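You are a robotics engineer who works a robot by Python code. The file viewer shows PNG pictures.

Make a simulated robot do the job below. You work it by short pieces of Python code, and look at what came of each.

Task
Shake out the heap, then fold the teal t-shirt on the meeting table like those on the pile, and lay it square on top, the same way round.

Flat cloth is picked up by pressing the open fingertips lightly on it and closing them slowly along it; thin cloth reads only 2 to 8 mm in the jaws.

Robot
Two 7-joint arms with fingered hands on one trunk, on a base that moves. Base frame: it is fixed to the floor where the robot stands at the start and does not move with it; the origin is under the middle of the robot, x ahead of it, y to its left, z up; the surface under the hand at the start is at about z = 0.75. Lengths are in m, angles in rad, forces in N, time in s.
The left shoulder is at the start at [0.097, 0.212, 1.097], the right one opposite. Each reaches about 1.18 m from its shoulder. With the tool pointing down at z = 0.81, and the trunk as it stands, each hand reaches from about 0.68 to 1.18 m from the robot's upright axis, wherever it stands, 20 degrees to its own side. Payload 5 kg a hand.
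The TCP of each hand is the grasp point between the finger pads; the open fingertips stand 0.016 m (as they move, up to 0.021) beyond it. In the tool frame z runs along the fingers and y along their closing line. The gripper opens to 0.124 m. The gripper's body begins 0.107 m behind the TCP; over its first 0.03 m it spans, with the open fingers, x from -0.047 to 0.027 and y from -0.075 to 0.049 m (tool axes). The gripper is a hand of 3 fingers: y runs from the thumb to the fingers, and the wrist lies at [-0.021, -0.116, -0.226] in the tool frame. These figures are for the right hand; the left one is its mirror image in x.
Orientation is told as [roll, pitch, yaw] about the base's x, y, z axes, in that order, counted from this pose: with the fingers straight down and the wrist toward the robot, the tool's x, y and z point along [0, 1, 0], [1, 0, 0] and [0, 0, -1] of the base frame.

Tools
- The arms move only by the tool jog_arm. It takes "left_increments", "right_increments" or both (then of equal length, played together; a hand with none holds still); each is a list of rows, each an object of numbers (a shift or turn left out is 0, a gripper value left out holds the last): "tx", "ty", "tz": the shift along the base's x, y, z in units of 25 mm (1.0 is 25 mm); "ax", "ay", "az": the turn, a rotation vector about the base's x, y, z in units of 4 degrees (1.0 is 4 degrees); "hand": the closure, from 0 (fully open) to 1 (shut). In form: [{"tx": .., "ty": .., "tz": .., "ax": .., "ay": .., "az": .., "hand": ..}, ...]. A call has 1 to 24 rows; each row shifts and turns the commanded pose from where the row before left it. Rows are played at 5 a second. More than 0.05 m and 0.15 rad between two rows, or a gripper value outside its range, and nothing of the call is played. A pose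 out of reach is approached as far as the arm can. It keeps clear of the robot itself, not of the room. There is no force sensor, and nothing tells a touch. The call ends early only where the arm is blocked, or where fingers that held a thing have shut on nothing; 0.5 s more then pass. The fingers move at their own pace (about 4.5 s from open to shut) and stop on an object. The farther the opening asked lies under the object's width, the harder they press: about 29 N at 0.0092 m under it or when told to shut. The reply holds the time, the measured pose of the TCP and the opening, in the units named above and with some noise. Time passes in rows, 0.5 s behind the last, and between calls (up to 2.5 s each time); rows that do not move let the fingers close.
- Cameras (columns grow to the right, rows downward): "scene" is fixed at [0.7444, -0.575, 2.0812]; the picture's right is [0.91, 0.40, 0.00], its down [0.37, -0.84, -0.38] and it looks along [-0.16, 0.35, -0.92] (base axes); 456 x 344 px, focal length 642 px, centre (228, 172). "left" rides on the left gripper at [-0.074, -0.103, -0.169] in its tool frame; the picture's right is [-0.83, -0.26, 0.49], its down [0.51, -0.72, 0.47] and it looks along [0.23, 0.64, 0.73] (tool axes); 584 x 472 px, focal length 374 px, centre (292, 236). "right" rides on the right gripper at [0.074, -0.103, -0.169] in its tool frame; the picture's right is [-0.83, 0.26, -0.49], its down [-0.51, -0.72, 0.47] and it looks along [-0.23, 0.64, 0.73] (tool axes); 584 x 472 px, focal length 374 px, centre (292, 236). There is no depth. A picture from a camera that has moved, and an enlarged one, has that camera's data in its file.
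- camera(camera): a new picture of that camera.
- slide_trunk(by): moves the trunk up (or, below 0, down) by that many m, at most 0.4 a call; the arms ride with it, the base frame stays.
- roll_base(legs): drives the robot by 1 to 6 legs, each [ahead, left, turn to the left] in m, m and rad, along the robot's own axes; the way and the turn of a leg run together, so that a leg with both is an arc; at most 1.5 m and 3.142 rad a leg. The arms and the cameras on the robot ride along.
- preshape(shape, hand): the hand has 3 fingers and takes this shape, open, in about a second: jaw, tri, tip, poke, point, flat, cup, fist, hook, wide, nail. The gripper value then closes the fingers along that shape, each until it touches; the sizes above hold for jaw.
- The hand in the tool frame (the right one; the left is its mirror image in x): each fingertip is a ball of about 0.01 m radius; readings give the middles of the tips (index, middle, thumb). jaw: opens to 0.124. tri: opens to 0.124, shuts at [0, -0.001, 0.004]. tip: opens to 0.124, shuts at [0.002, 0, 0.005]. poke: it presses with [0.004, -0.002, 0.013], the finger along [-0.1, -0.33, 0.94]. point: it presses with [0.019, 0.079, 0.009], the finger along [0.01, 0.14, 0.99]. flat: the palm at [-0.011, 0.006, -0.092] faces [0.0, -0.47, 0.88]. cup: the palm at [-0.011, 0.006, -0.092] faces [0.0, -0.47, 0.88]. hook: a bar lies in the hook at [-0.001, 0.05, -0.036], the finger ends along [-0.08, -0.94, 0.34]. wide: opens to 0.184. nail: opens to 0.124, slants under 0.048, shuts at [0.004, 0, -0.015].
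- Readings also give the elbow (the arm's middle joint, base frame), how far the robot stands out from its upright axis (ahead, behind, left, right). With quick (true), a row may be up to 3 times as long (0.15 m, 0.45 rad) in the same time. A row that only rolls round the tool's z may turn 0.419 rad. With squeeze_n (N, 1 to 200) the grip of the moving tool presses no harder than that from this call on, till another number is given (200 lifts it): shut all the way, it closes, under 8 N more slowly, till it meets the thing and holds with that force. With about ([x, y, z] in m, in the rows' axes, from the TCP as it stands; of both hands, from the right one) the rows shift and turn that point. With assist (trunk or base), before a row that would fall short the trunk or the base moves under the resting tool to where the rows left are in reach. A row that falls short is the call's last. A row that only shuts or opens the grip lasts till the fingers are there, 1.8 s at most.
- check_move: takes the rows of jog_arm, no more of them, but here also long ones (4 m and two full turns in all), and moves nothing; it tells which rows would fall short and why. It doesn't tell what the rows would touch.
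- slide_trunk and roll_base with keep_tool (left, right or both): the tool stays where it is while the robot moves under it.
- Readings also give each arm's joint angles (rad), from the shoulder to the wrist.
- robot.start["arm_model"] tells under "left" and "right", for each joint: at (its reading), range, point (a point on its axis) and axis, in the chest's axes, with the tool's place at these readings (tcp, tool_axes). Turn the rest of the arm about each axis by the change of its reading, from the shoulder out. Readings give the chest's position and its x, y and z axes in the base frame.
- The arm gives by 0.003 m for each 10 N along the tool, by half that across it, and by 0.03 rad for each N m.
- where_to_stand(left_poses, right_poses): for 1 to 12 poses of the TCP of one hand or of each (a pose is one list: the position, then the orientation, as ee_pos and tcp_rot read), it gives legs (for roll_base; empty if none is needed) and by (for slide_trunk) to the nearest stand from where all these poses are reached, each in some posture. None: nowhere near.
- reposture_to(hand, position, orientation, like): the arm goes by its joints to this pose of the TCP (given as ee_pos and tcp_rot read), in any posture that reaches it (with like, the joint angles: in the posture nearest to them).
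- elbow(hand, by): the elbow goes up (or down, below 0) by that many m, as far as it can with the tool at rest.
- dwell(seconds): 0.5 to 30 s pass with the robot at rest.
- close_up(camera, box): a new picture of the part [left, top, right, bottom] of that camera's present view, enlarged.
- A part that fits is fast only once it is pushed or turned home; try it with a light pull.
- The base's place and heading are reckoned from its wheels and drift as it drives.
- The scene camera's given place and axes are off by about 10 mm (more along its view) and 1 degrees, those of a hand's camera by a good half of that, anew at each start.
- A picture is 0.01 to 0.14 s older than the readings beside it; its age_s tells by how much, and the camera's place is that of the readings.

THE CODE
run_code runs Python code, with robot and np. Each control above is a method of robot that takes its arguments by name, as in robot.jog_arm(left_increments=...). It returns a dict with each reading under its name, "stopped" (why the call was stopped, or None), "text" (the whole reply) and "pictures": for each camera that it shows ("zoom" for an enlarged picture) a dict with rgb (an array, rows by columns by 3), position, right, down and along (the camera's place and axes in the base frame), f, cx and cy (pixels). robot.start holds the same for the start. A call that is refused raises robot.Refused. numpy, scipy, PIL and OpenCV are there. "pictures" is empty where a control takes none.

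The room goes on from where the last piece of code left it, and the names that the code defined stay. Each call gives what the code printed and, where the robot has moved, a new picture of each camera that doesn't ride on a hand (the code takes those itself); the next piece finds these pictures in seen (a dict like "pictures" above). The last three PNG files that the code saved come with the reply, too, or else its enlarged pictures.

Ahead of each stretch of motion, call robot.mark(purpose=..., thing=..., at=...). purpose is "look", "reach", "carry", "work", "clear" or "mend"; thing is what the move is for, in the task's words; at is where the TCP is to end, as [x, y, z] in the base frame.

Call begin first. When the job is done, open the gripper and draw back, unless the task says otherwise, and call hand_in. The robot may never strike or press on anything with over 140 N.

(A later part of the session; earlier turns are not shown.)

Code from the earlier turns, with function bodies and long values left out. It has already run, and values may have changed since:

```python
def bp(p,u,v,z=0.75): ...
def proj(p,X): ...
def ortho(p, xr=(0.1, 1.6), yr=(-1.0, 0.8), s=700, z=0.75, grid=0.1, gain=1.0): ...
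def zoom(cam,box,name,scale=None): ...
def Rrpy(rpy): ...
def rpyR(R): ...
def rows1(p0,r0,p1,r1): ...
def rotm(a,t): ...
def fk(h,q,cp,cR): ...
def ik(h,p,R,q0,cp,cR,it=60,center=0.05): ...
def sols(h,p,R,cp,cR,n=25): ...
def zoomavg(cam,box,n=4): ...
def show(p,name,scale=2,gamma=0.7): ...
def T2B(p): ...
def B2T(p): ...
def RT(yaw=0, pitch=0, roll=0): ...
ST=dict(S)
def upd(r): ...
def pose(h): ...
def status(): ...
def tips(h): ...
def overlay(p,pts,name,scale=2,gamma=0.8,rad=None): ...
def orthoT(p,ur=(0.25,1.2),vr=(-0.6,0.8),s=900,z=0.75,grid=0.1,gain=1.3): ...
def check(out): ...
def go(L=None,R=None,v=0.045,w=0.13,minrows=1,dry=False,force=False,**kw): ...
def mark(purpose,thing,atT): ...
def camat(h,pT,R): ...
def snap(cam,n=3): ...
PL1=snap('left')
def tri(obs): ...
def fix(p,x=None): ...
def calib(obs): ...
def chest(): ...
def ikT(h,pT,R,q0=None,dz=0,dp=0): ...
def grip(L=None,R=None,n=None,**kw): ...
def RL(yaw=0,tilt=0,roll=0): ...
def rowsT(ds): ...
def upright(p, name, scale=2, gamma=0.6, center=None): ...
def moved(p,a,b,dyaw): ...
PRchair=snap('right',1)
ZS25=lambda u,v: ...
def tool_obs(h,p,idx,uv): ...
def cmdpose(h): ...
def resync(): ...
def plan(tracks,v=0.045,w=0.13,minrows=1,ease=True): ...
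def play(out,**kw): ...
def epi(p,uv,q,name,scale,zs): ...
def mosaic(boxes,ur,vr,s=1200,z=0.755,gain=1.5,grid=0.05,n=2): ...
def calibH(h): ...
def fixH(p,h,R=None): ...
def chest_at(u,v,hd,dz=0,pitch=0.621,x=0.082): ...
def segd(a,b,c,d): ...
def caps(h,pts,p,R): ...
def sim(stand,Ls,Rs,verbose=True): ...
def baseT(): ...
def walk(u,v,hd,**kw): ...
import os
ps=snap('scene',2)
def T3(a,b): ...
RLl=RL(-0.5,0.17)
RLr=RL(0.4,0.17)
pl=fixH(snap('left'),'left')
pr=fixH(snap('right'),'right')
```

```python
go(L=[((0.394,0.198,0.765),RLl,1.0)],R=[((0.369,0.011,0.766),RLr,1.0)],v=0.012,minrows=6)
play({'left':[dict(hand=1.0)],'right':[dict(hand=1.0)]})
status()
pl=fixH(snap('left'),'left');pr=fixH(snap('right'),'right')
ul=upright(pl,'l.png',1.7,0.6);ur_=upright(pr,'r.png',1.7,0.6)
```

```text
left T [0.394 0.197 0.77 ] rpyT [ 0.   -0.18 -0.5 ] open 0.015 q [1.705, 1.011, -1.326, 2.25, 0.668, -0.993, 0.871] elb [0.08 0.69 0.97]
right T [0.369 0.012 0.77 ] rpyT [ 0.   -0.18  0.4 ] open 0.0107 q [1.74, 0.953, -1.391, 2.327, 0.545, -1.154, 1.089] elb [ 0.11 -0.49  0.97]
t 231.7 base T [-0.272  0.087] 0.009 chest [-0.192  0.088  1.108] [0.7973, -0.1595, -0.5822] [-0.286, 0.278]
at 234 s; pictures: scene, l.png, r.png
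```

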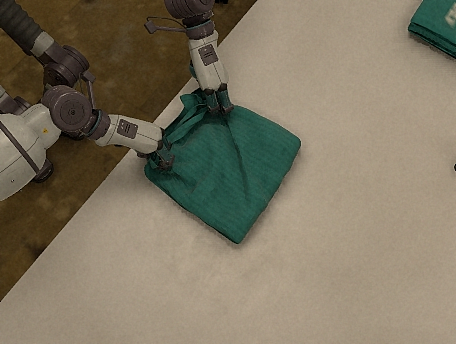

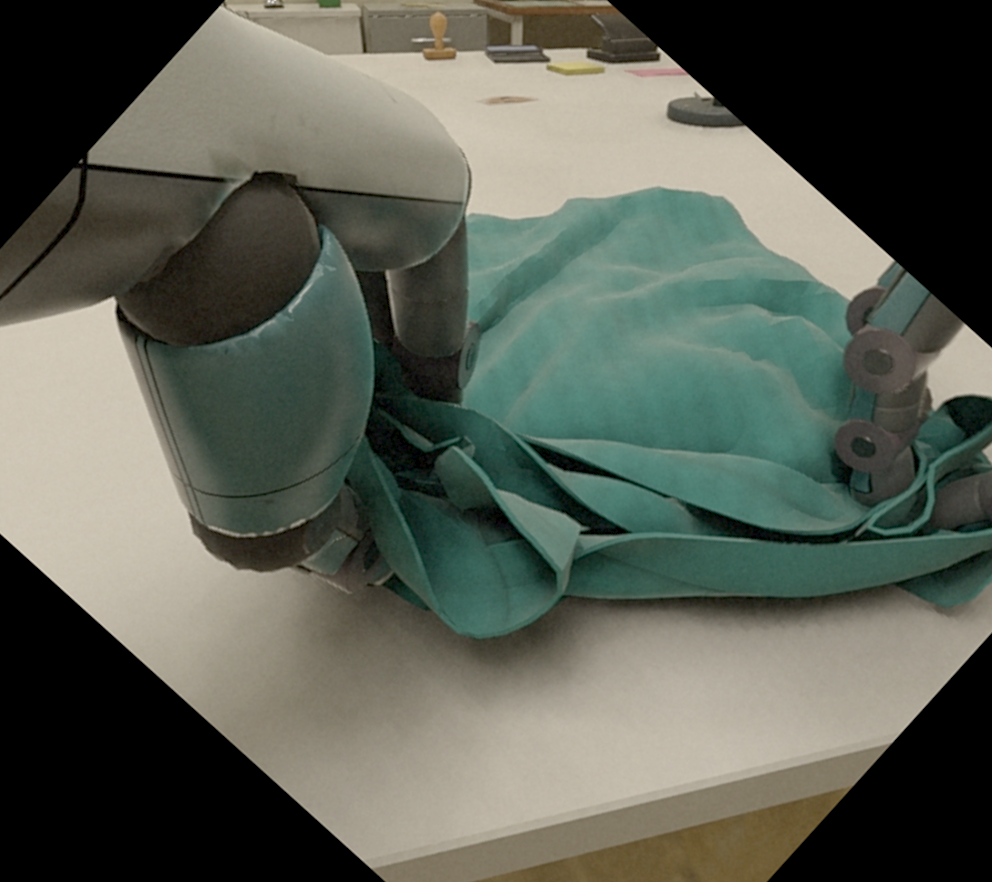

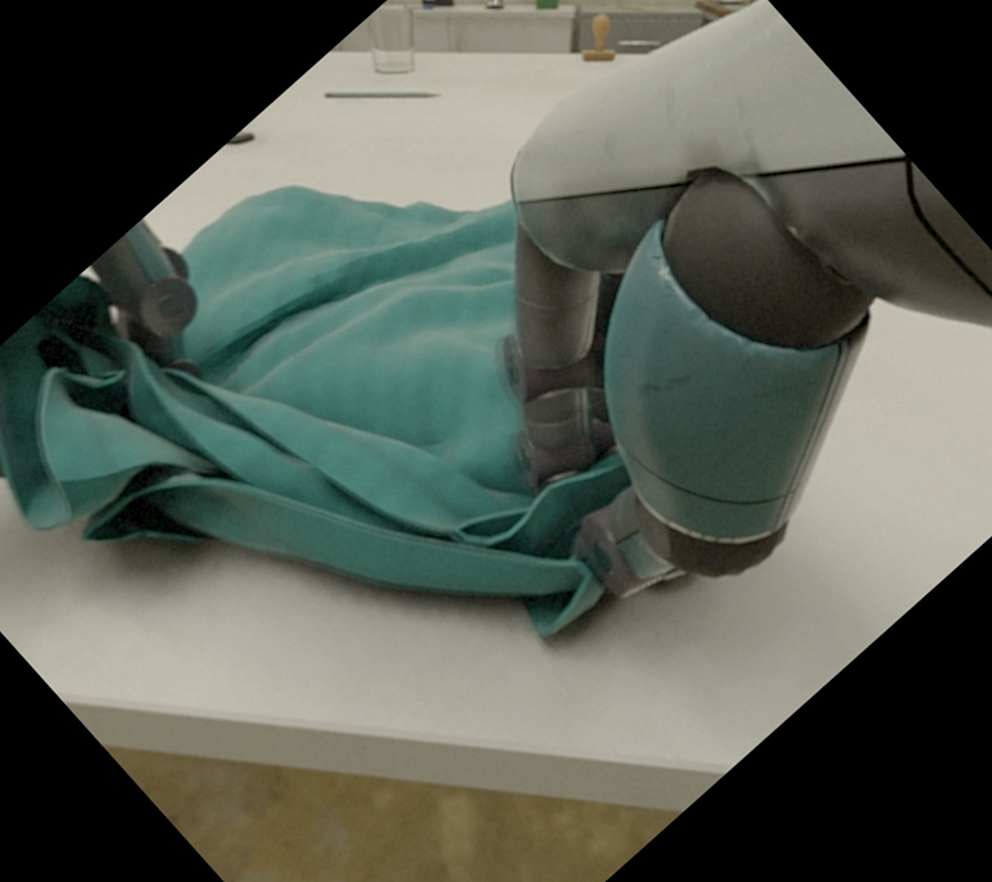

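```python
mark('carry','teal t-shirt',(0.40,0.197,0.82))
go(L=[((0.40,0.197,0.82),RLl,1.0)],R=[((0.378,0.011,0.82),RLr,1.0)],v=0.012)
status()
pl=fixH(snap('left'),'left');pr=fixH(snap('right'),'right')
ul=upright(pl,'l.png',1.7,0.6);ur_=upright(pr,'r.png',1.7,0.6)
```

```text
left T [0.4   0.197 0.82 ] rpyT [ 0.   -0.17 -0.5 ] open 0.0143 q [1.794, 1.009, -1.299, 2.26, 0.789, -1.052, 0.843] elb [0.09 0.69 1.  ]
right T [0.378 0.011 0.821] rpyT [ 0.   -0.17  0.4 ] open 0.0075 q [1.826, 0.951, -1.351, 2.332, 0.672, -1.204, 1.061] elb [ 0.12 -0.49  0.99]
t 236.1 base T [-0.272  0.087] 0.009 chest [-0.19   0.088  1.109] [0.7969, -0.1593, -0.5827] [-0.286, 0.278]
at 236 s; pictures: scene, l.png, r.png
```

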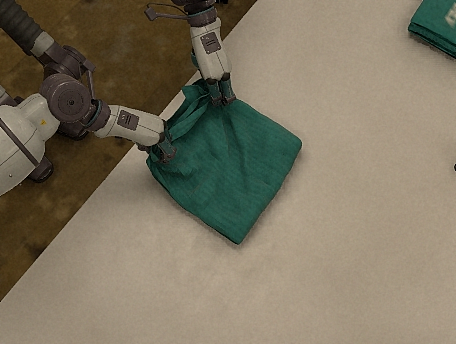

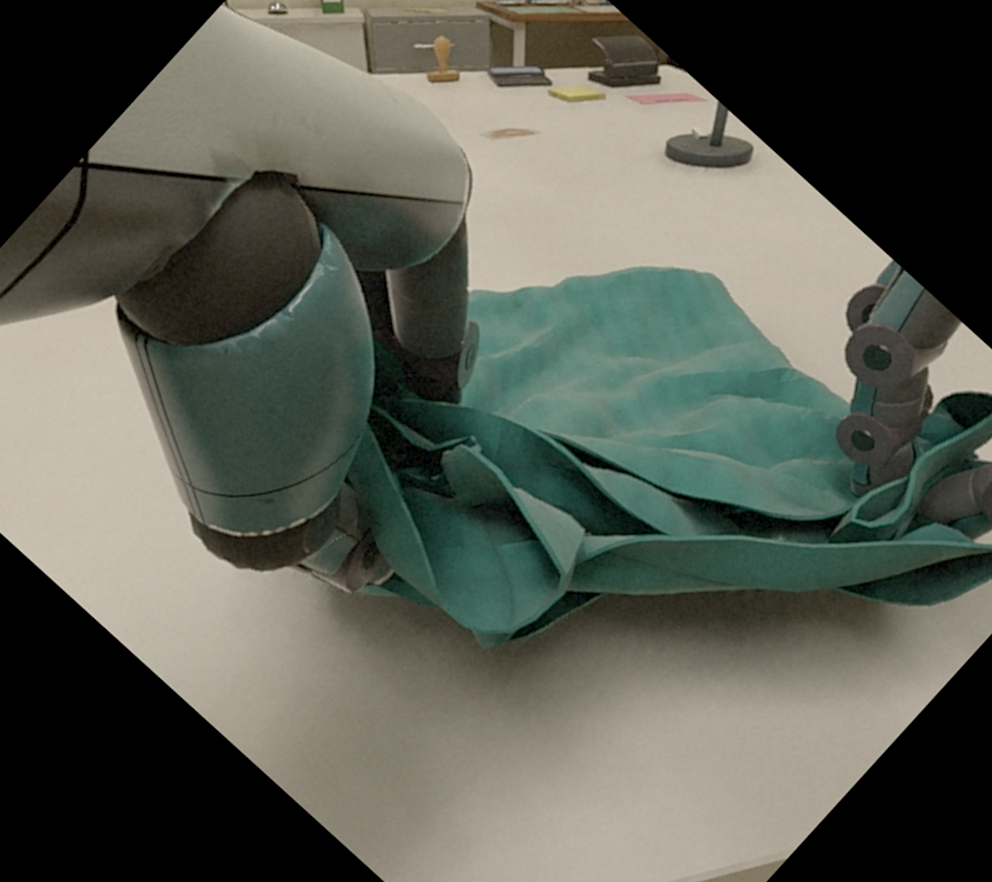

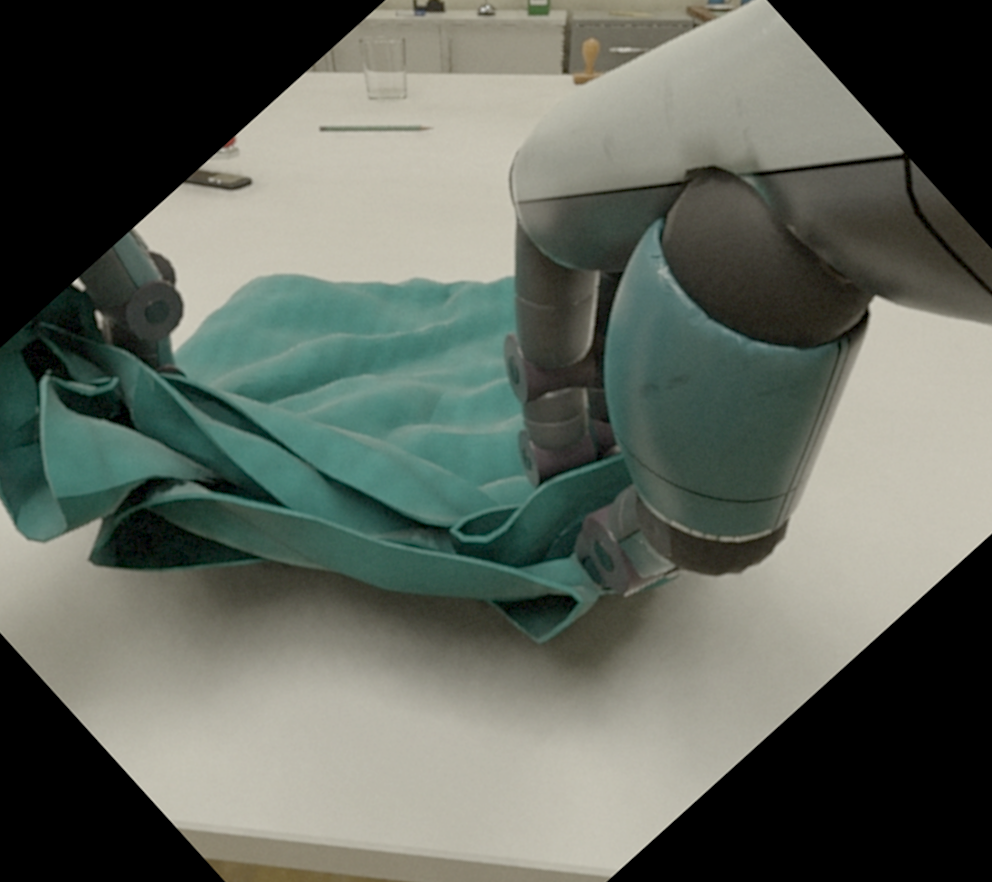

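```python
print(ST['text'] if 'text' in ST else '')
def pair(u,vc,z,tilt,yaw,roll,sep=0.186,du=0,dz=0):
    return ((u-du/2,vc+sep/2,z-dz/2),RL(-yaw,tilt,-roll)),((u+du/2,vc-sep/2,z+dz/2),RL(yaw,tilt,roll))
for yaw,roll in [(0.1,0.3),(0.2,0.25),(0.0,0.4)]:
  for stand in [(0.05,0.53,0.12),(0.05,0.53,0.25)]:
    P=[pair(0.68,0.805,1.17,0.35,yaw,roll),pair(0.68,0.805,1.08,0.3,yaw,roll),pair(0.8,0.805,1.0,0.0,yaw,roll),pair(0.9,0.805,0.9,-0.3,yaw,roll),pair(0.95,0.805,0.85,-0.55,yaw,roll),pair(1.0,0.805,0.87,-0.55,yaw,roll)]
    print(yaw,roll,stand,sim(stand,[p[0] for p in P],[p[1] for p in P],verbose=(yaw==0.1)))
```

```text
t: 236.1
left_ee_pos: [0.4315, 0.112, 0.8201]
left_tcp_rot: [0.002, -0.168, -0.705]
left_opening: 0.0143
left_shape: jaw
left_fingertips: [[-0.007, 0.0176, 0.0034], [0.0156, 0.017, 0.0039], [0.0, -0.0099, 0.0021]]
left_joint angles: [1.794, 1.009, -1.299, 2.26, 0.789, -1.052, 0.843]
left_elbow: [0.2249, 0.656, 0.996]
right_ee_pos: [0.3725, -0.0663, 0.8206]
right_tcp_rot: [0.0, -0.168, 0.194]
right_opening: 0.0075
right_shape: jaw
right_fingertips: [[0.0072, 0.0139, 0.0051], [-0.0157, 0.0141, 0.0038], [0.0021, -0.0079, 0.0017]]
right_joint angles: [1.826, 0.951, -1.351, 2.332, 0.672, -1.204, 1.061]
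right_elbow: [0.0161, -0.5049, 0.994]
left joints allow a turn about the tool's z of: [3.84, -1.92]
right joints allow a turn about the tool's z of: [1.745, -4.014]
trunk travel left (down, up): [-0.286, 0.278]
robot x, y, heading: [-0.2484, 0.1402, -0.195]
stands out: [0.74, 0.3, 0.68, 0.66]
chest position: [-0.1686, 0.1247, 1.1086]
chest axes: [[0.7969, -0.1593, -0.5827], [0.1961, 0.9806, 0.0001], [0.5714, -0.1144, 0.8127]]
 l err0.000 mg0.40 q4 2.12 elb[0.21 1.22 1.09] r err0.000 mg0.34 q4 2.18 elb[0.62 0.19 1.22] clear 0.11 lamp 0.56
 l err0.000 mg0.33 q4 2.18 elb[0.18 1.23 1.08] r err0.000 mg0.27 q4 2.24 elb[0.62 0.19 1.17] clear 0.11 lamp 0.55
 l err0.000 mg0.72 q4 1.79 elb[0.33 1.18 1.04] r err0.000 mg0.58 q4 1.88 elb[0.63 0.19 1.1 ] clear 0.11 lamp 0.55
 l err0.000 mg0.62 q4 1.30 elb[0.44 1.11 1.04] r err0.000 mg0.65 q4 1.41 elb[0.64 0.24 1.06] clear 0.10 lamp 0.58
 l err0.000 mg0.47 q4 0.78 elb[0.53 1.   1.06] r err0.000 mg0.58 q4 0.96 elb[0.65 0.32 1.05] clear 0.09 lamp 0.64
 l err0.004 mg0.19 q4 0.22 elb[0.58 0.89 1.1 ] r err0.000 mg0.48 q4 0.64 elb[0.65 0.39 1.07] clear 0.09 lamp 0.69
0.1 0.3 (0.05, 0.53, 0.12) (np.float64(-0.0), np.float64(0.093), np.float64(0.547))
 l err0.000 mg0.45 q4 2.07 elb[0.22 1.22 1.08] r err0.000 mg0.27 q4 2.24 elb[0.64 0.2  1.22] clear 0.11 lamp 0.55
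 l err0.000 mg0.39 q4 2.13 elb[0.19 1.23 1.05] r err0.000 mg0.20 q4 2.31 elb[0.64 0.19 1.17] clear 0.11 lamp 0.54
 l err0.000 mg0.74 q4 1.72 elb[0.32 1.18 1.04] r err0.000 mg0.55 q4 1.96 elb[0.65 0.19 1.1 ] clear 0.11 lamp 0.53
 l err0.000 mg0.62 q4 1.19 elb[0.44 1.09 1.05] r err0.000 mg0.64 q4 1.52 elb[0.66 0.23 1.06] clear 0.10 lamp 0.56
 l err0.000 mg0.46 q4 0.55 elb[0.53 0.96 1.06] r err0.000 mg0.58 q4 1.11 elb[0.67 0.3  1.05] clear 0.09 lamp 0.61
 l err0.031 mg0.00 q4 0.03 elb[0.56 0.85 1.11] r err0.000 mg0.55 q4 0.85 elb[0.68 0.35 1.06] clear 0.09 lamp 0.65
0.1 0.3 (0.05, 0.53, 0.25) (np.float64(-0.03), np.float64(0.093), np.float64(0.533))
0.2 0.25 (0.05, 0.53, 0.12) (np.float64(-0.01), np.float64(0.074), np.float64(0.546))
0.2 0.25 (0.05, 0.53, 0.25) (np.float64(-0.04), np.float64(0.074), np.float64(0.534))
0.0 0.4 (0.05, 0.53, 0.12) (np.float64(0.25), np.float64(0.106), np.float64(0.543))
0.0 0.4 (0.05, 0.53, 0.25) (np.float64(-0.02), np.float64(0.106), np.float64(0.529))
at 236 s; pictures: none, as the robot has not moved
```

```python
c=[k for k,v in globals().items() if isinstance(v,dict) and 'rgb' in v and 'along' in v]
for k in c:
    p=globals()[k];print(k,B2T(p['position']).round(2),B2T(p['along']).round(2),p['rgb'].shape)
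import os;print(sorted(os.listdir('.')))
```

```text
Traceback (most recent call last):
  File "code102", line 4, in <module>
    p=globals()[k];print(k,B2T(p['position']).round(2),B2T(p['along']).round(2),p['rgb'].shape)
                               ~^^^^^^^^^^^^
TypeError: list indices must be integers or slices, not str
at 236 s; pictures: none, as the robot has not moved
```

```python
for _k,_v in list(globals().items()):
    if isinstance(_v,dict) and 'rgb' in _v and 'along' in _v:
        print(_k,B2T(_v['position']).round(2),B2T(_v['along']).round(2),_v['rgb'].shape)
import os;print(sorted(os.listdir('.')))
for h in ['left','right']:
    _v=robot.start['pictures'][h];print(h,B2T(np.array(_v['position'])).round(2),B2T(np.array(_v['along'])).round(2))
```

```text
z1 [ 0.85 -0.41  2.08] [-0.22  0.31 -0.92] (344, 456, 3)
z2 [ 0.85 -0.41  2.08] [-0.22  0.31 -0.92] (344, 456, 3)
z3 [0.65 0.09 1.17] [ 0.58  0.35 -0.73] (472, 584, 3)
zz [ 0.85 -0.41  2.08] [-0.22  0.31 -0.92] (344, 456, 3)
pl [0.25 0.19 0.97] [ 0.77 -0.16 -0.62] (472, 584, 3)
PL1 [0.57 0.57 1.32] [ 0.34  0.51 -0.79] (472, 584, 3)
zc [ 0.85 -0.41  2.08] [-0.22  0.31 -0.92] (344, 456, 3)
ps [ 0.85 -0.41  2.08] [-0.22  0.31 -0.92] (344, 456, 3)
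PR1 [ 0.3  -0.28  1.15] [ 0.66  0.17 -0.73] (472, 584, 3)
PLa [0.3  0.65 1.14] [ 0.65 -0.75 -0.14] (472, 584, 3)
PSa [ 0.85 -0.43  2.08] [-0.22  0.35 -0.91] (344, 456, 3)
Z1 [0.3  0.65 1.14] [ 0.37 -0.93  0.03] (1038, 1168, 3)
Z2 [0.3  0.65 1.14] [ 0.44 -0.9   0.02] (1038, 1168, 3)
PLb [0.3  0.65 1.14] [ 0.65 -0.75 -0.14] (472, 584, 3)
PSb [ 0.85 -0.43  2.08] [-0.22  0.35 -0.91] (344, 456, 3)
Z3 [0.3  0.65 1.14] [ 0.63 -0.76 -0.15] (1038, 1168, 3)
Z2m [0.18 0.39 1.03] [ 0.89 -0.45  0.02] (1038, 1168, 3)
Z4 [0.3  0.65 1.14] [ 0.44 -0.74 -0.5 ] (1038, 1168, 3)
PRchair [ 0.46 -0.1   1.12] [ 0.33  0.84 -0.43] (472, 584, 3)
PS [ 0.85 -0.43  2.08] [-0.22  0.35 -0.91] (344, 456, 3)
PL [0.23 0.18 0.95] [ 0.74 -0.15 -0.65] (472, 584, 3)
PR [0.21 0.03 0.95] [ 0.75  0.07 -0.65] (472, 584, 3)
ZL [0.23 0.18 0.95] [ 0.74 -0.15 -0.65] (986, 1109, 3)
ZR [0.21 0.03 0.95] [ 0.75  0.07 -0.65] (986, 1109, 3)
ZS [ 0.85 -0.43  2.08] [-0.22  0.35 -0.91] (344, 456, 3)
Z [ 0.31 -0.19  1.13] [ 0.49  0.36 -0.79] (1038, 1168, 3)
ZS2 [ 0.85 -0.43  2.08] [-0.22  0.35 -0.91] (344, 456, 3)
pr [0.24 0.03 0.97] [ 0.78  0.08 -0.62] (472, 584, 3)
ZLh [0.3  0.5  1.13] [ 0.62 -0.61 -0.5 ] (1038, 1168, 3)
ul [0.25 0.19 0.97] [ 0.77 -0.16 -0.62] (882, 992, 3)
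ur_ [0.24 0.03 0.97] [ 0.78  0.08 -0.62] (882, 992, 3)
['.link', '.mark', '.new', '.shown', 'l.png', 'left0.png', 'm.png', 'now.json', 'o_left.png', 'o_right.png', 'o_scene.png', 'pics', 'printed.txt', 'r.png', 'right0.png', 's.png', 'scene0.png', 'z1.png', 'z2.png', 'z3.png']
left [0.65 0.09 1.17] [ 0.58  0.35 -0.73]
right [ 0.51 -0.43  1.19] [ 0.68 -0.09 -0.73]
at 236 s; pictures: none, as the robot has not moved
```

```python
qc=upright(PRchair,'z1.png',1.7,0.6);qp=upright(PL1,'z2.png',1.7,0.7)
print(B2T(qc['along']),B2T(qc['right']),qc['f'])
```

```text
[ 0.329  0.843 -0.426] [ 0.932 -0.364  0.   ] 636.14
at 236 s; pictures: z1.png, z2.png
```

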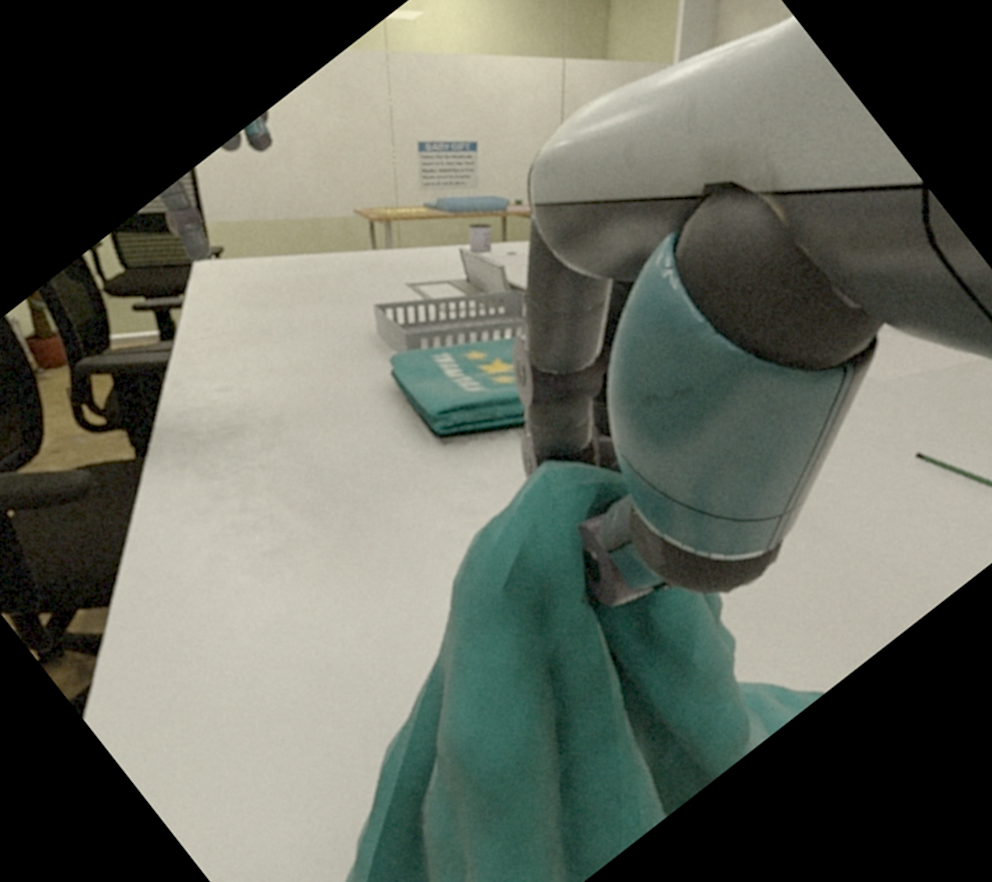

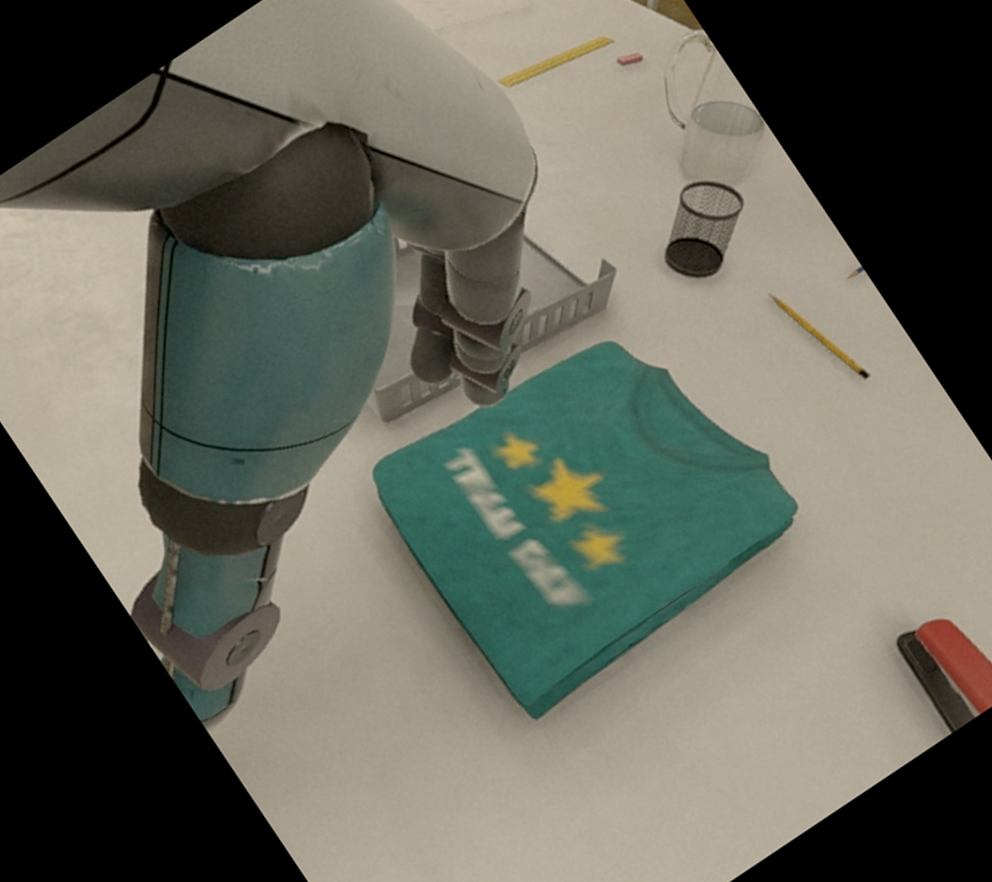

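```python
pz=fix(zoomavg('scene',[0,40,170,220],2));show(pz,'z3.png',2,0.6)
for nm,uv,z in [('wheel1',(78,130),0.08),('wheel2',(42,168),0.08),('bodyfront',(50,120),0.9),('bodyfront',(50,120),1.1),('bodyfront',(50,120),0.75)]:
    print(nm,z,B2T(bp(fix(ps),uv[0],uv[1],z)).round(3))
for stand in [(0.05,0.46,0.0),(0.05,0.46,0.12),(0.05,0.5,0.0),(0.05,0.5,0.1),(0.08,0.46,0.05),(0.08,0.48,0.1),(0.08,0.5,0.05)]:
    Pz=[pair(0.72,0.805,1.17,0.35,0.05,0.33),pair(0.72,0.805,1.07,0.25,0.05,0.33),pair(0.95,0.805,0.85,-0.55,0.05,0.33,du=0.025),pair(0.99,0.805,0.87,-0.5,0.05,0.33,du=0.025)]
    print(stand);sim(stand,[p_[0] for p_ in Pz],[p_[1] for p_ in Pz])
```

```text
wheel1 0.08 [-0.166  0.169  0.08 ]
wheel2 0.08 [-0.17  -0.015  0.08 ]
bodyfront 0.9 [ 0.186 -0.092  0.9  ]
bodyfront 1.1 [ 0.298 -0.149  1.1  ]
bodyfront 0.75 [ 0.102 -0.049  0.75 ]
(0.05, 0.46, 0.0)
 l err0.000 mg0.53 q4 1.99 elb[0.19 1.15 1.11] r err0.000 mg0.42 q4 1.93 elb[0.61 0.19 1.21] clear 0.11 lamp 0.56
 l err0.000 mg0.48 q4 2.03 elb[0.16 1.15 1.12] r err0.000 mg0.46 q4 1.97 elb[0.62 0.18 1.16] clear 0.11 lamp 0.55
 l err0.000 mg0.45 q4 0.87 elb[0.51 0.98 1.05] r err0.000 mg0.22 q4 0.52 elb[0.61 0.37 1.07] clear 0.11 lamp 0.70
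 l err0.000 mg0.47 q4 0.69 elb[0.54 0.95 1.06] r err0.012 mg0.02 q4 0.07 elb[0.58 0.46 1.11] clear 0.11 lamp 0.74
(0.05, 0.46, 0.12)
 l err0.000 mg0.56 q4 1.95 elb[0.21 1.15 1.09] r err0.000 mg0.38 q4 2.00 elb[0.63 0.19 1.21] clear 0.11 lamp 0.55
 l err0.000 mg0.52 q4 1.99 elb[0.19 1.16 1.07] r err0.000 mg0.42 q4 2.04 elb[0.64 0.18 1.16] clear 0.11 lamp 0.54
 l err0.000 mg0.45 q4 0.73 elb[0.51 0.96 1.05] r err0.000 mg0.46 q4 0.77 elb[0.65 0.33 1.05] clear 0.11 lamp 0.64
 l err0.000 mg0.44 q4 0.47 elb[0.55 0.91 1.08] r err0.000 mg0.37 q4 0.55 elb[0.64 0.37 1.07] clear 0.11 lamp 0.68
(0.05, 0.5, 0.0)
 l err0.000 mg0.47 q4 2.05 elb[0.21 1.19 1.11] r err0.000 mg0.43 q4 2.00 elb[0.6  0.19 1.21] clear 0.11 lamp 0.57
 l err0.000 mg0.42 q4 2.09 elb[0.18 1.19 1.11] r err0.000 mg0.47 q4 2.04 elb[0.61 0.18 1.15] clear 0.11 lamp 0.55
 l err0.000 mg0.47 q4 0.96 elb[0.51 1.02 1.05] r err0.000 mg0.33 q4 0.68 elb[0.62 0.36 1.06] clear 0.11 lamp 0.68
 l err0.000 mg0.49 q4 0.79 elb[0.54 0.99 1.06] r err0.000 mg0.20 q4 0.36 elb[0.61 0.42 1.09] clear 0.11 lamp 0.72
(0.05, 0.5, 0.1)
 l err0.000 mg0.50 q4 2.02 elb[0.22 1.19 1.09] r err0.000 mg0.39 q4 2.05 elb[0.62 0.19 1.21] clear 0.11 lamp 0.56
 l err0.000 mg0.45 q4 2.06 elb[0.2  1.19 1.07] r err0.000 mg0.41 q4 2.10 elb[0.63 0.18 1.15] clear 0.11 lamp 0.54
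 l err0.000 mg0.47 q4 0.85 elb[0.51 1.   1.05] r err0.000 mg0.52 q4 0.85 elb[0.65 0.33 1.05] clear 0.11 lamp 0.65
 l err0.000 mg0.48 q4 0.65 elb[0.54 0.96 1.07] r err0.000 mg0.43 q4 0.65 elb[0.64 0.37 1.07] clear 0.11 lamp 0.68
(0.08, 0.46, 0.05)
 l err0.000 mg0.48 q4 2.03 elb[0.19 1.16 1.11] r err0.000 mg0.38 q4 2.01 elb[0.65 0.19 1.23] clear 0.11 lamp 0.54
 l err0.000 mg0.44 q4 2.08 elb[0.17 1.16 1.11] r err0.000 mg0.42 q4 2.06 elb[0.66 0.18 1.17] clear 0.11 lamp 0.53
 l err0.000 mg0.47 q4 0.99 elb[0.51 1.01 1.05] r err0.000 mg0.41 q4 0.85 elb[0.66 0.31 1.05] clear 0.11 lamp 0.62
 l err0.000 mg0.48 q4 0.83 elb[0.54 0.98 1.06] r err0.000 mg0.33 q4 0.66 elb[0.66 0.34 1.07] clear 0.11 lamp 0.65
(0.08, 0.48, 0.1)
 l err0.000 mg0.47 q4 2.05 elb[0.21 1.18 1.1 ] r err0.000 mg0.36 q4 2.08 elb[0.65 0.19 1.23] clear 0.11 lamp 0.54
 l err0.000 mg0.42 q4 2.09 elb[0.19 1.18 1.09] r err0.000 mg0.39 q4 2.12 elb[0.66 0.19 1.17] clear 0.11 lamp 0.52
 l err0.000 mg0.47 q4 0.98 elb[0.51 1.02 1.05] r err0.000 mg0.54 q4 0.96 elb[0.68 0.3  1.05] clear 0.11 lamp 0.60
 l err0.000 mg0.49 q4 0.82 elb[0.54 0.99 1.06] r err0.000 mg0.48 q4 0.81 elb[0.68 0.33 1.06] clear 0.11 lamp 0.63
(0.08, 0.5, 0.05)
 l err0.000 mg0.42 q4 2.09 elb[0.21 1.19 1.1 ] r err0.000 mg0.38 q4 2.08 elb[0.64 0.19 1.22] clear 0.11 lamp 0.55
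 l err0.000 mg0.37 q4 2.14 elb[0.19 1.2  1.1 ] r err0.000 mg0.39 q4 2.13 elb[0.65 0.18 1.17] clear 0.11 lamp 0.53
 l err0.000 mg0.48 q4 1.06 elb[0.51 1.04 1.04] r err0.000 mg0.50 q4 0.94 elb[0.67 0.31 1.05] clear 0.11 lamp 0.62
 l err0.000 mg0.50 q4 0.91 elb[0.54 1.02 1.06] r err0.000 mg0.43 q4 0.78 elb[0.67 0.34 1.06] clear 0.11 lamp 0.64
at 236 s; pictures: z3.png
```

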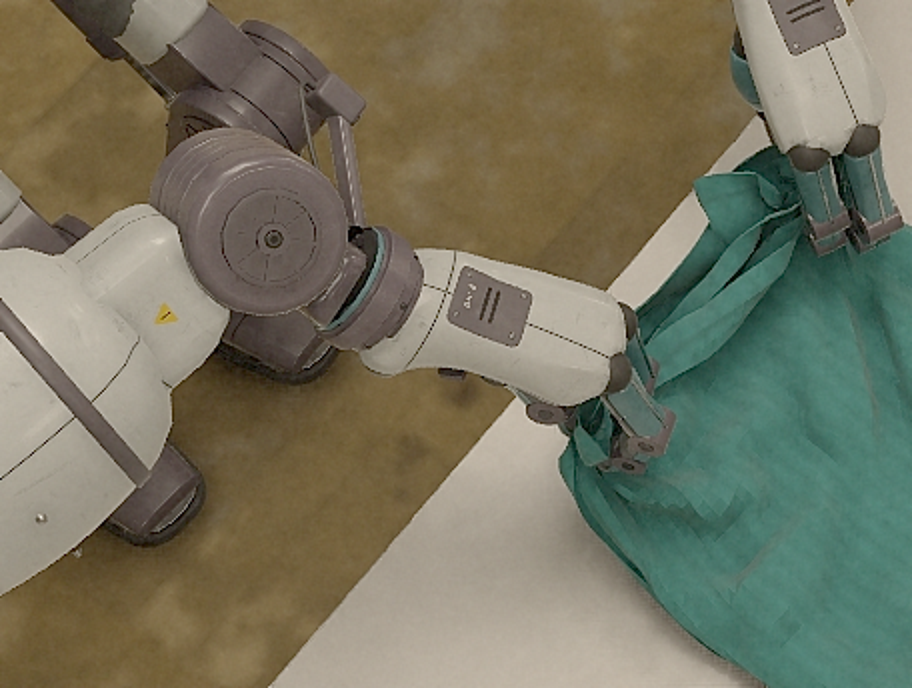

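```python
mark('carry','teal t-shirt',(0.47,0.195,0.97))
go(L=[((0.43,0.197,0.89),RL(-0.4,0.22,-0.08),1.0),((0.47,0.196,0.965),RL(-0.28,0.27,-0.17),1.0)],
   R=[((0.413,0.011,0.895),RL(0.33,0.22,0.08),1.0),((0.46,0.011,0.98),RL(0.24,0.27,0.17),1.0)],v=0.02)
status()
pl=fixH(snap('left'),'left');pr=fixH(snap('right'),'right')
ul=upright(pl,'l.png',1.7,0.6);ur_=upright(pr,'r.png',1.7,0.6)
pz=fix(zoomavg('scene',[100,20,330,260],2));show(pz,'z3.png',2,0.6)
```

```text
left T [0.47  0.197 0.965] rpyT [-0.17 -0.27 -0.28] open 0.012 q [1.948, 0.965, -1.162, 2.152, 0.949, -1.108, 0.979] elb [0.12 0.68 1.04]
right T [0.461 0.011 0.981] rpyT [ 0.16 -0.27  0.24] open 0.0075 q [2.005, 0.92, -1.194, 2.187, 0.904, -1.201, 1.096] elb [ 0.14 -0.48  1.05]
t 238.7 base T [-0.272  0.087] 0.009 chest [-0.19   0.088  1.108] [0.7967, -0.1593, -0.583] [-0.286, 0.278]
at 239 s; pictures: scene, l.png, r.png, z3.png
```

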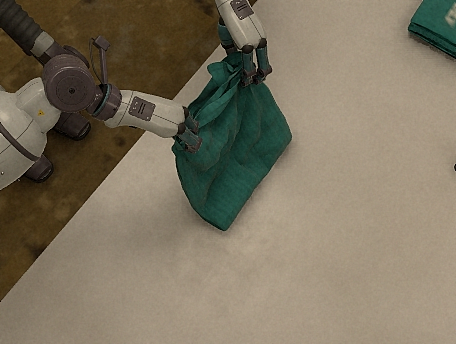

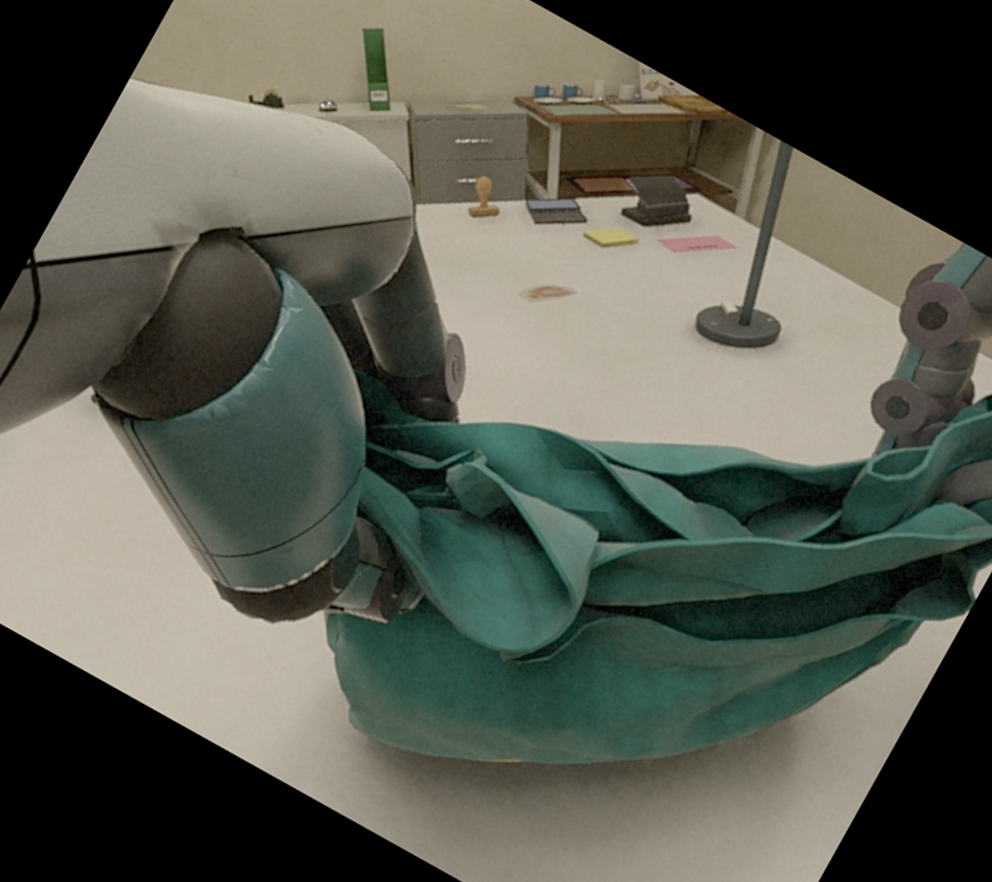

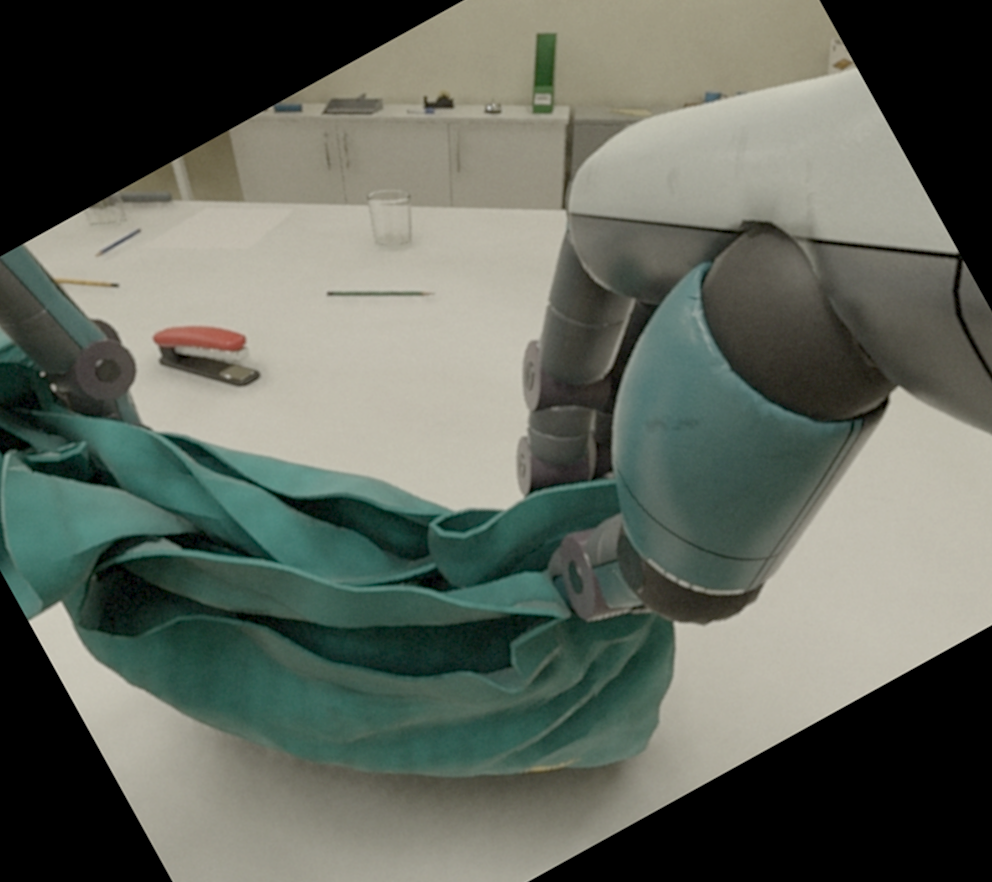

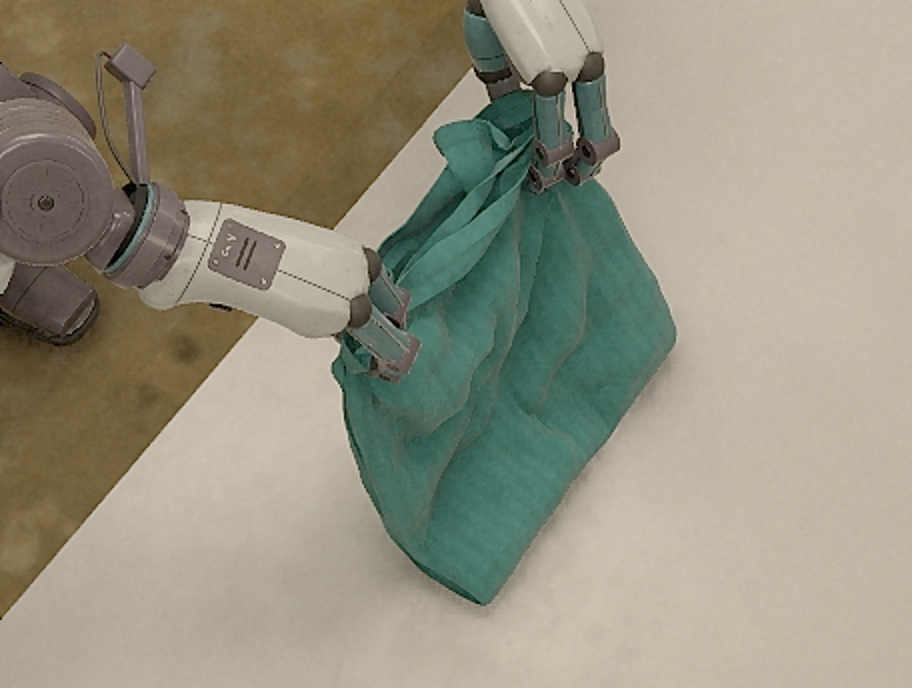

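```python
mark('carry','teal t-shirt',(0.49,0.199,1.135))
go(L=[((0.49,0.197,1.04),RL(-0.18,0.32,-0.24),1.0),((0.49,0.199,1.135),RL(-0.1,0.35,-0.28),1.0)],
   R=[((0.487,0.010,1.06),RL(0.17,0.32,0.24),1.0),((0.49,0.009,1.155),RL(0.1,0.35,0.28),1.0)],v=0.02)
status()
pl=fixH(snap('left'),'left');pr=fixH(snap('right'),'right')
ul=upright(pl,'l.png',1.7,0.6);ur_=upright(pr,'r.png',1.7,0.6)
pz=fix(zoomavg('scene',[100,0,330,240],2));show(pz,'z3.png',2,0.6)
```

```text
left T [0.49  0.199 1.135] rpyT [-0.28 -0.35 -0.1 ] open 0.012 q [2.135, 0.899, -1.037, 2.075, 1.045, -1.276, 1.098] elb [0.14 0.66 1.1 ]
right T [0.491 0.009 1.155] rpyT [ 0.28 -0.35  0.1 ] open 0.0075 q [2.201, 0.848, -1.07, 2.054, 1.052, -1.314, 1.14] elb [ 0.17 -0.46  1.12]
t 241.9 base T [-0.272  0.087] 0.009 chest [-0.19   0.088  1.109] [0.797, -0.1594, -0.5826] [-0.286, 0.278]
at 243 s; pictures: scene, l.png, r.png, z3.png
```

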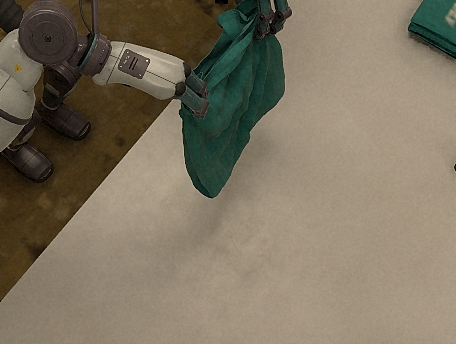

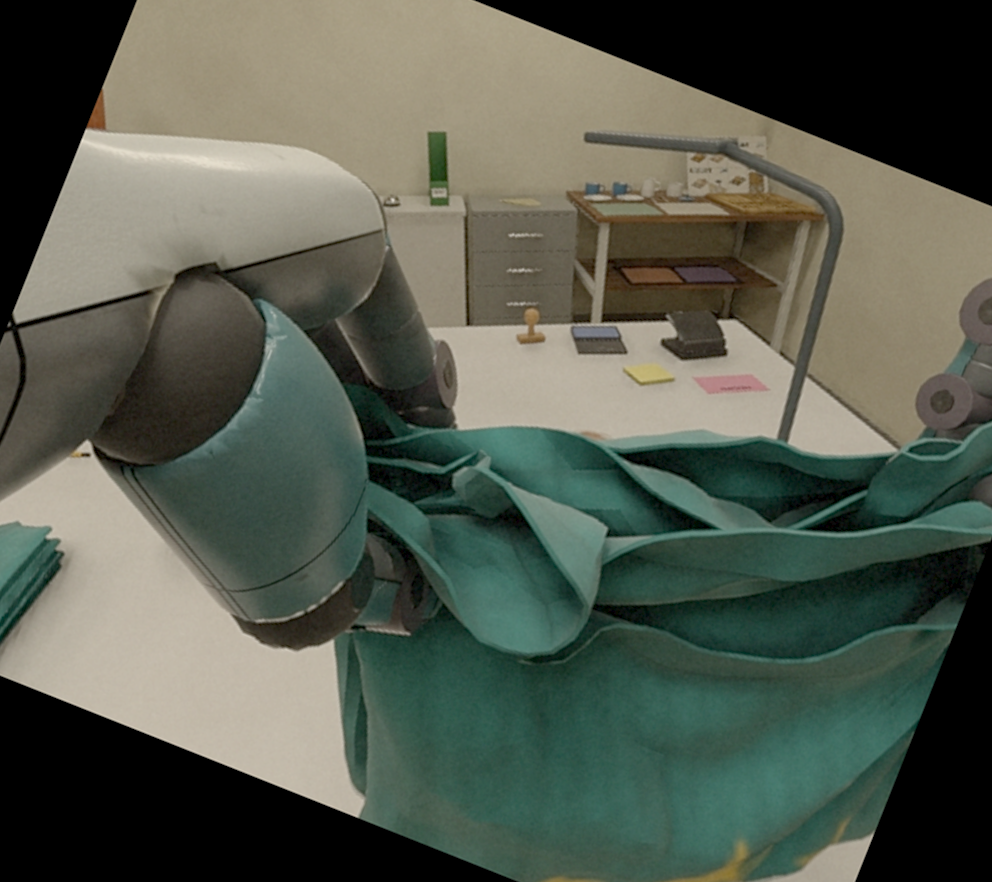

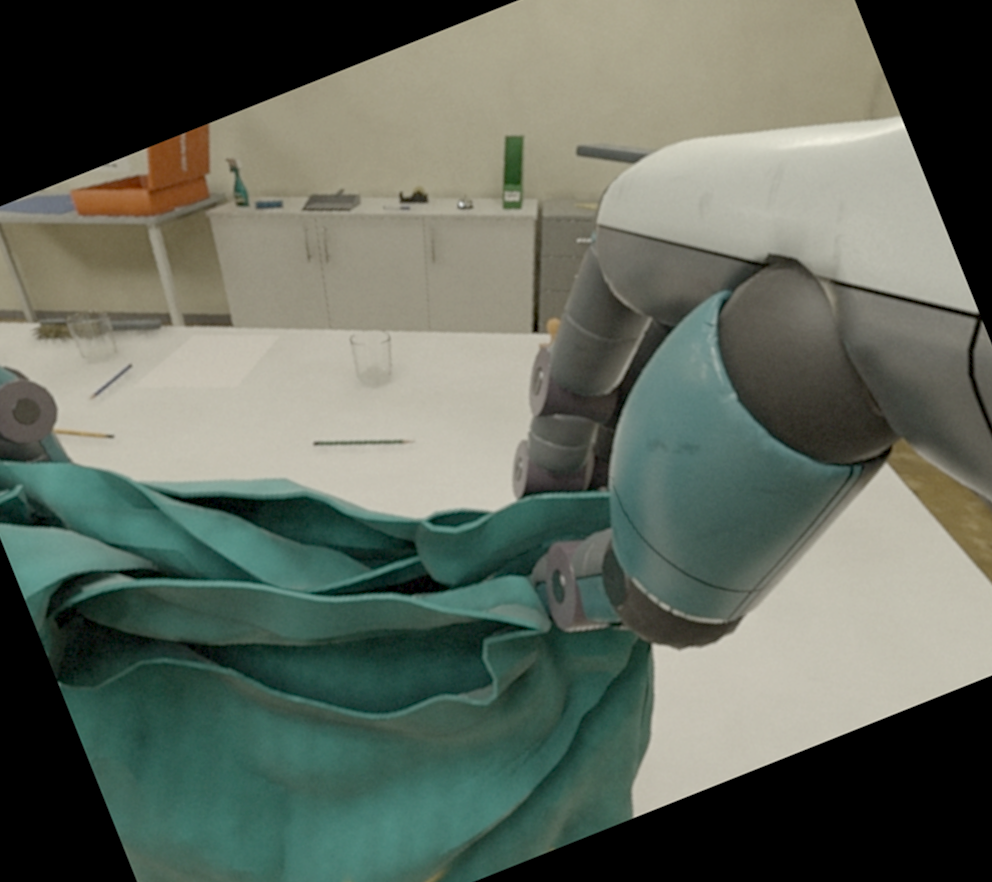

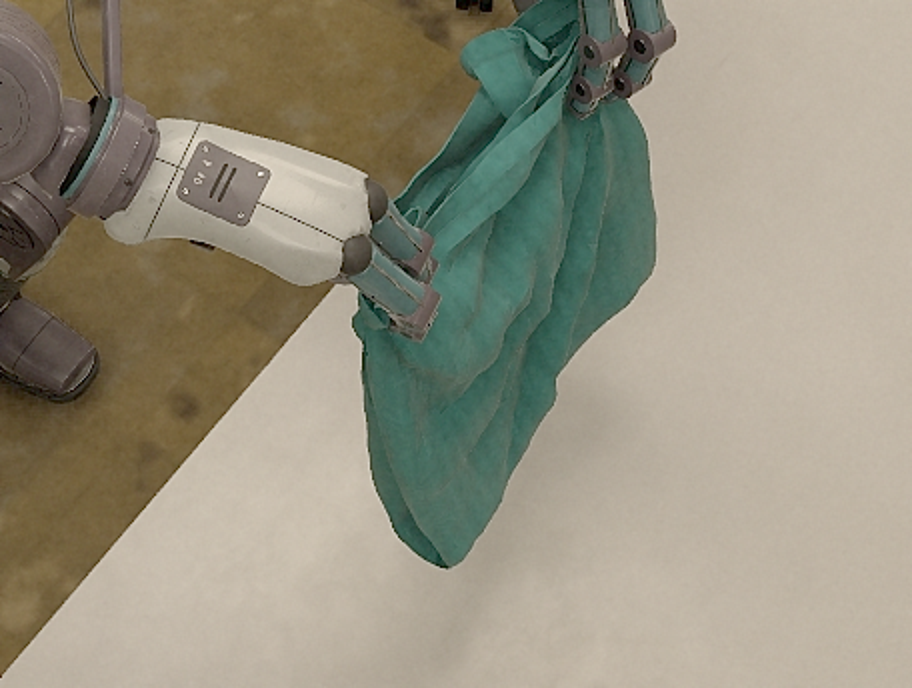

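```python
print('lamp head',tri([(ul,(587,137)),(ur_,(578,152))]))
def rayT(p,u,v):
    d=p['along']+p['right']*(u-p['cx'])/p['f']+p['down']*(v-p['cy'])/p['f'];return B2T(p['position']),B2T(d/np.linalg.norm(d))
for nm,uv in [('R corner',(450/2,567/2)),('L corner',(655/2,265/2)),('mid',(555/2,400/2))]:
    o,d=rayT(pz,*uv)
    print(nm,[ (o+d*(uu-o[0])/d[0]).round(3) for uu in (0.47,0.49,0.51)])
print(tri([(ul,(862,850)),(pz,(450/2,567/2))]))
for nm,p_,uv in [('Lcam left edge',ul,(362,815)),('Lcam right',ul,(872,835)),('Rcam right edge',ur_,(632,815))]:
    o,d=rayT(p_,*uv);print(nm,[ (o+d*(uu-o[0])/d[0]).round(3) for uu in (0.47,0.49)])
```

```text
lamp head (array([ 1.268, -0.013,  1.195]), [0.0005, 0.0005])
R corner [array([0.47 , 0.095, 0.5  ]), array([0.49 , 0.067, 0.584]), array([0.51 , 0.039, 0.668])]
L corner [array([0.47 , 0.429, 0.59 ]), array([0.49 , 0.383, 0.669]), array([0.51 , 0.338, 0.748])]
mid [array([0.47 , 0.262, 0.575]), array([0.49 , 0.225, 0.655]), array([0.51 , 0.189, 0.735])]
(array([ 0.539, -0.039,  0.862]), [0.0223, 0.0223])
Lcam left edge [array([0.47 , 0.225, 1.027]), array([0.49 , 0.231, 0.993])]
Lcam right [array([0.47 , 0.01 , 0.982]), array([ 0.49 , -0.015,  0.941])]
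Rcam right edge [array([ 0.47 , -0.019,  1.057]), array([ 0.49 , -0.024,  1.022])]
at 243 s; pictures: none, as the robot has not moved
```

```python
PZ0=pz;H0={h:(B2T(pose(h)[0]),pose(h)[1]) for h in ['left','right']};B0=baseT()
mark('carry','teal t-shirt',(0.797,0.668,1.135))
r_=walk(0.05,0.48,0.1);print(r_['stopped'],r_['text'][:200])
status()
pl=fixH(snap('left'),'left');pr=fixH(snap('right'),'right')
ul=upright(pl,'l.png',1.7,0.6);ur_=upright(pr,'r.png',1.7,0.6)
pz=fix(zoomavg('scene',[256,0,456,200],2));show(pz,'z3.png',2,0.6)
```

```text
None t: 246.8
left_ee_pos: [0.913, 0.4777, 1.1341]
left_tcp_rot: [-0.281, -0.349, -0.209]
left_opening: 0.012
left_shape: jaw
left_fingertips: [[-0.0098, 0.0163, 0.0053], [0.0149, 0.0178, 0.0043], [0.0007,
left T [0.797 0.653 1.134] rpyT [-0.28 -0.35 -0.01] open 0.012 q [2.135, 0.899, -1.035, 2.075, 1.049, -1.278, 1.096] elb [0.41 1.08 1.1 ]
right T [0.816 0.464 1.154] rpyT [ 0.28 -0.35  0.19] open 0.0075 q [2.201, 0.848, -1.07, 2.054, 1.051, -1.316, 1.141] elb [ 0.54 -0.03  1.12]
t 246.8 base T [0.049 0.467] 0.098 chest [0.131 0.479 1.108] [0.808, -0.0852, -0.5829] [-0.286, 0.277]
at 248 s; pictures: scene, l.png, r.png, z3.png
```

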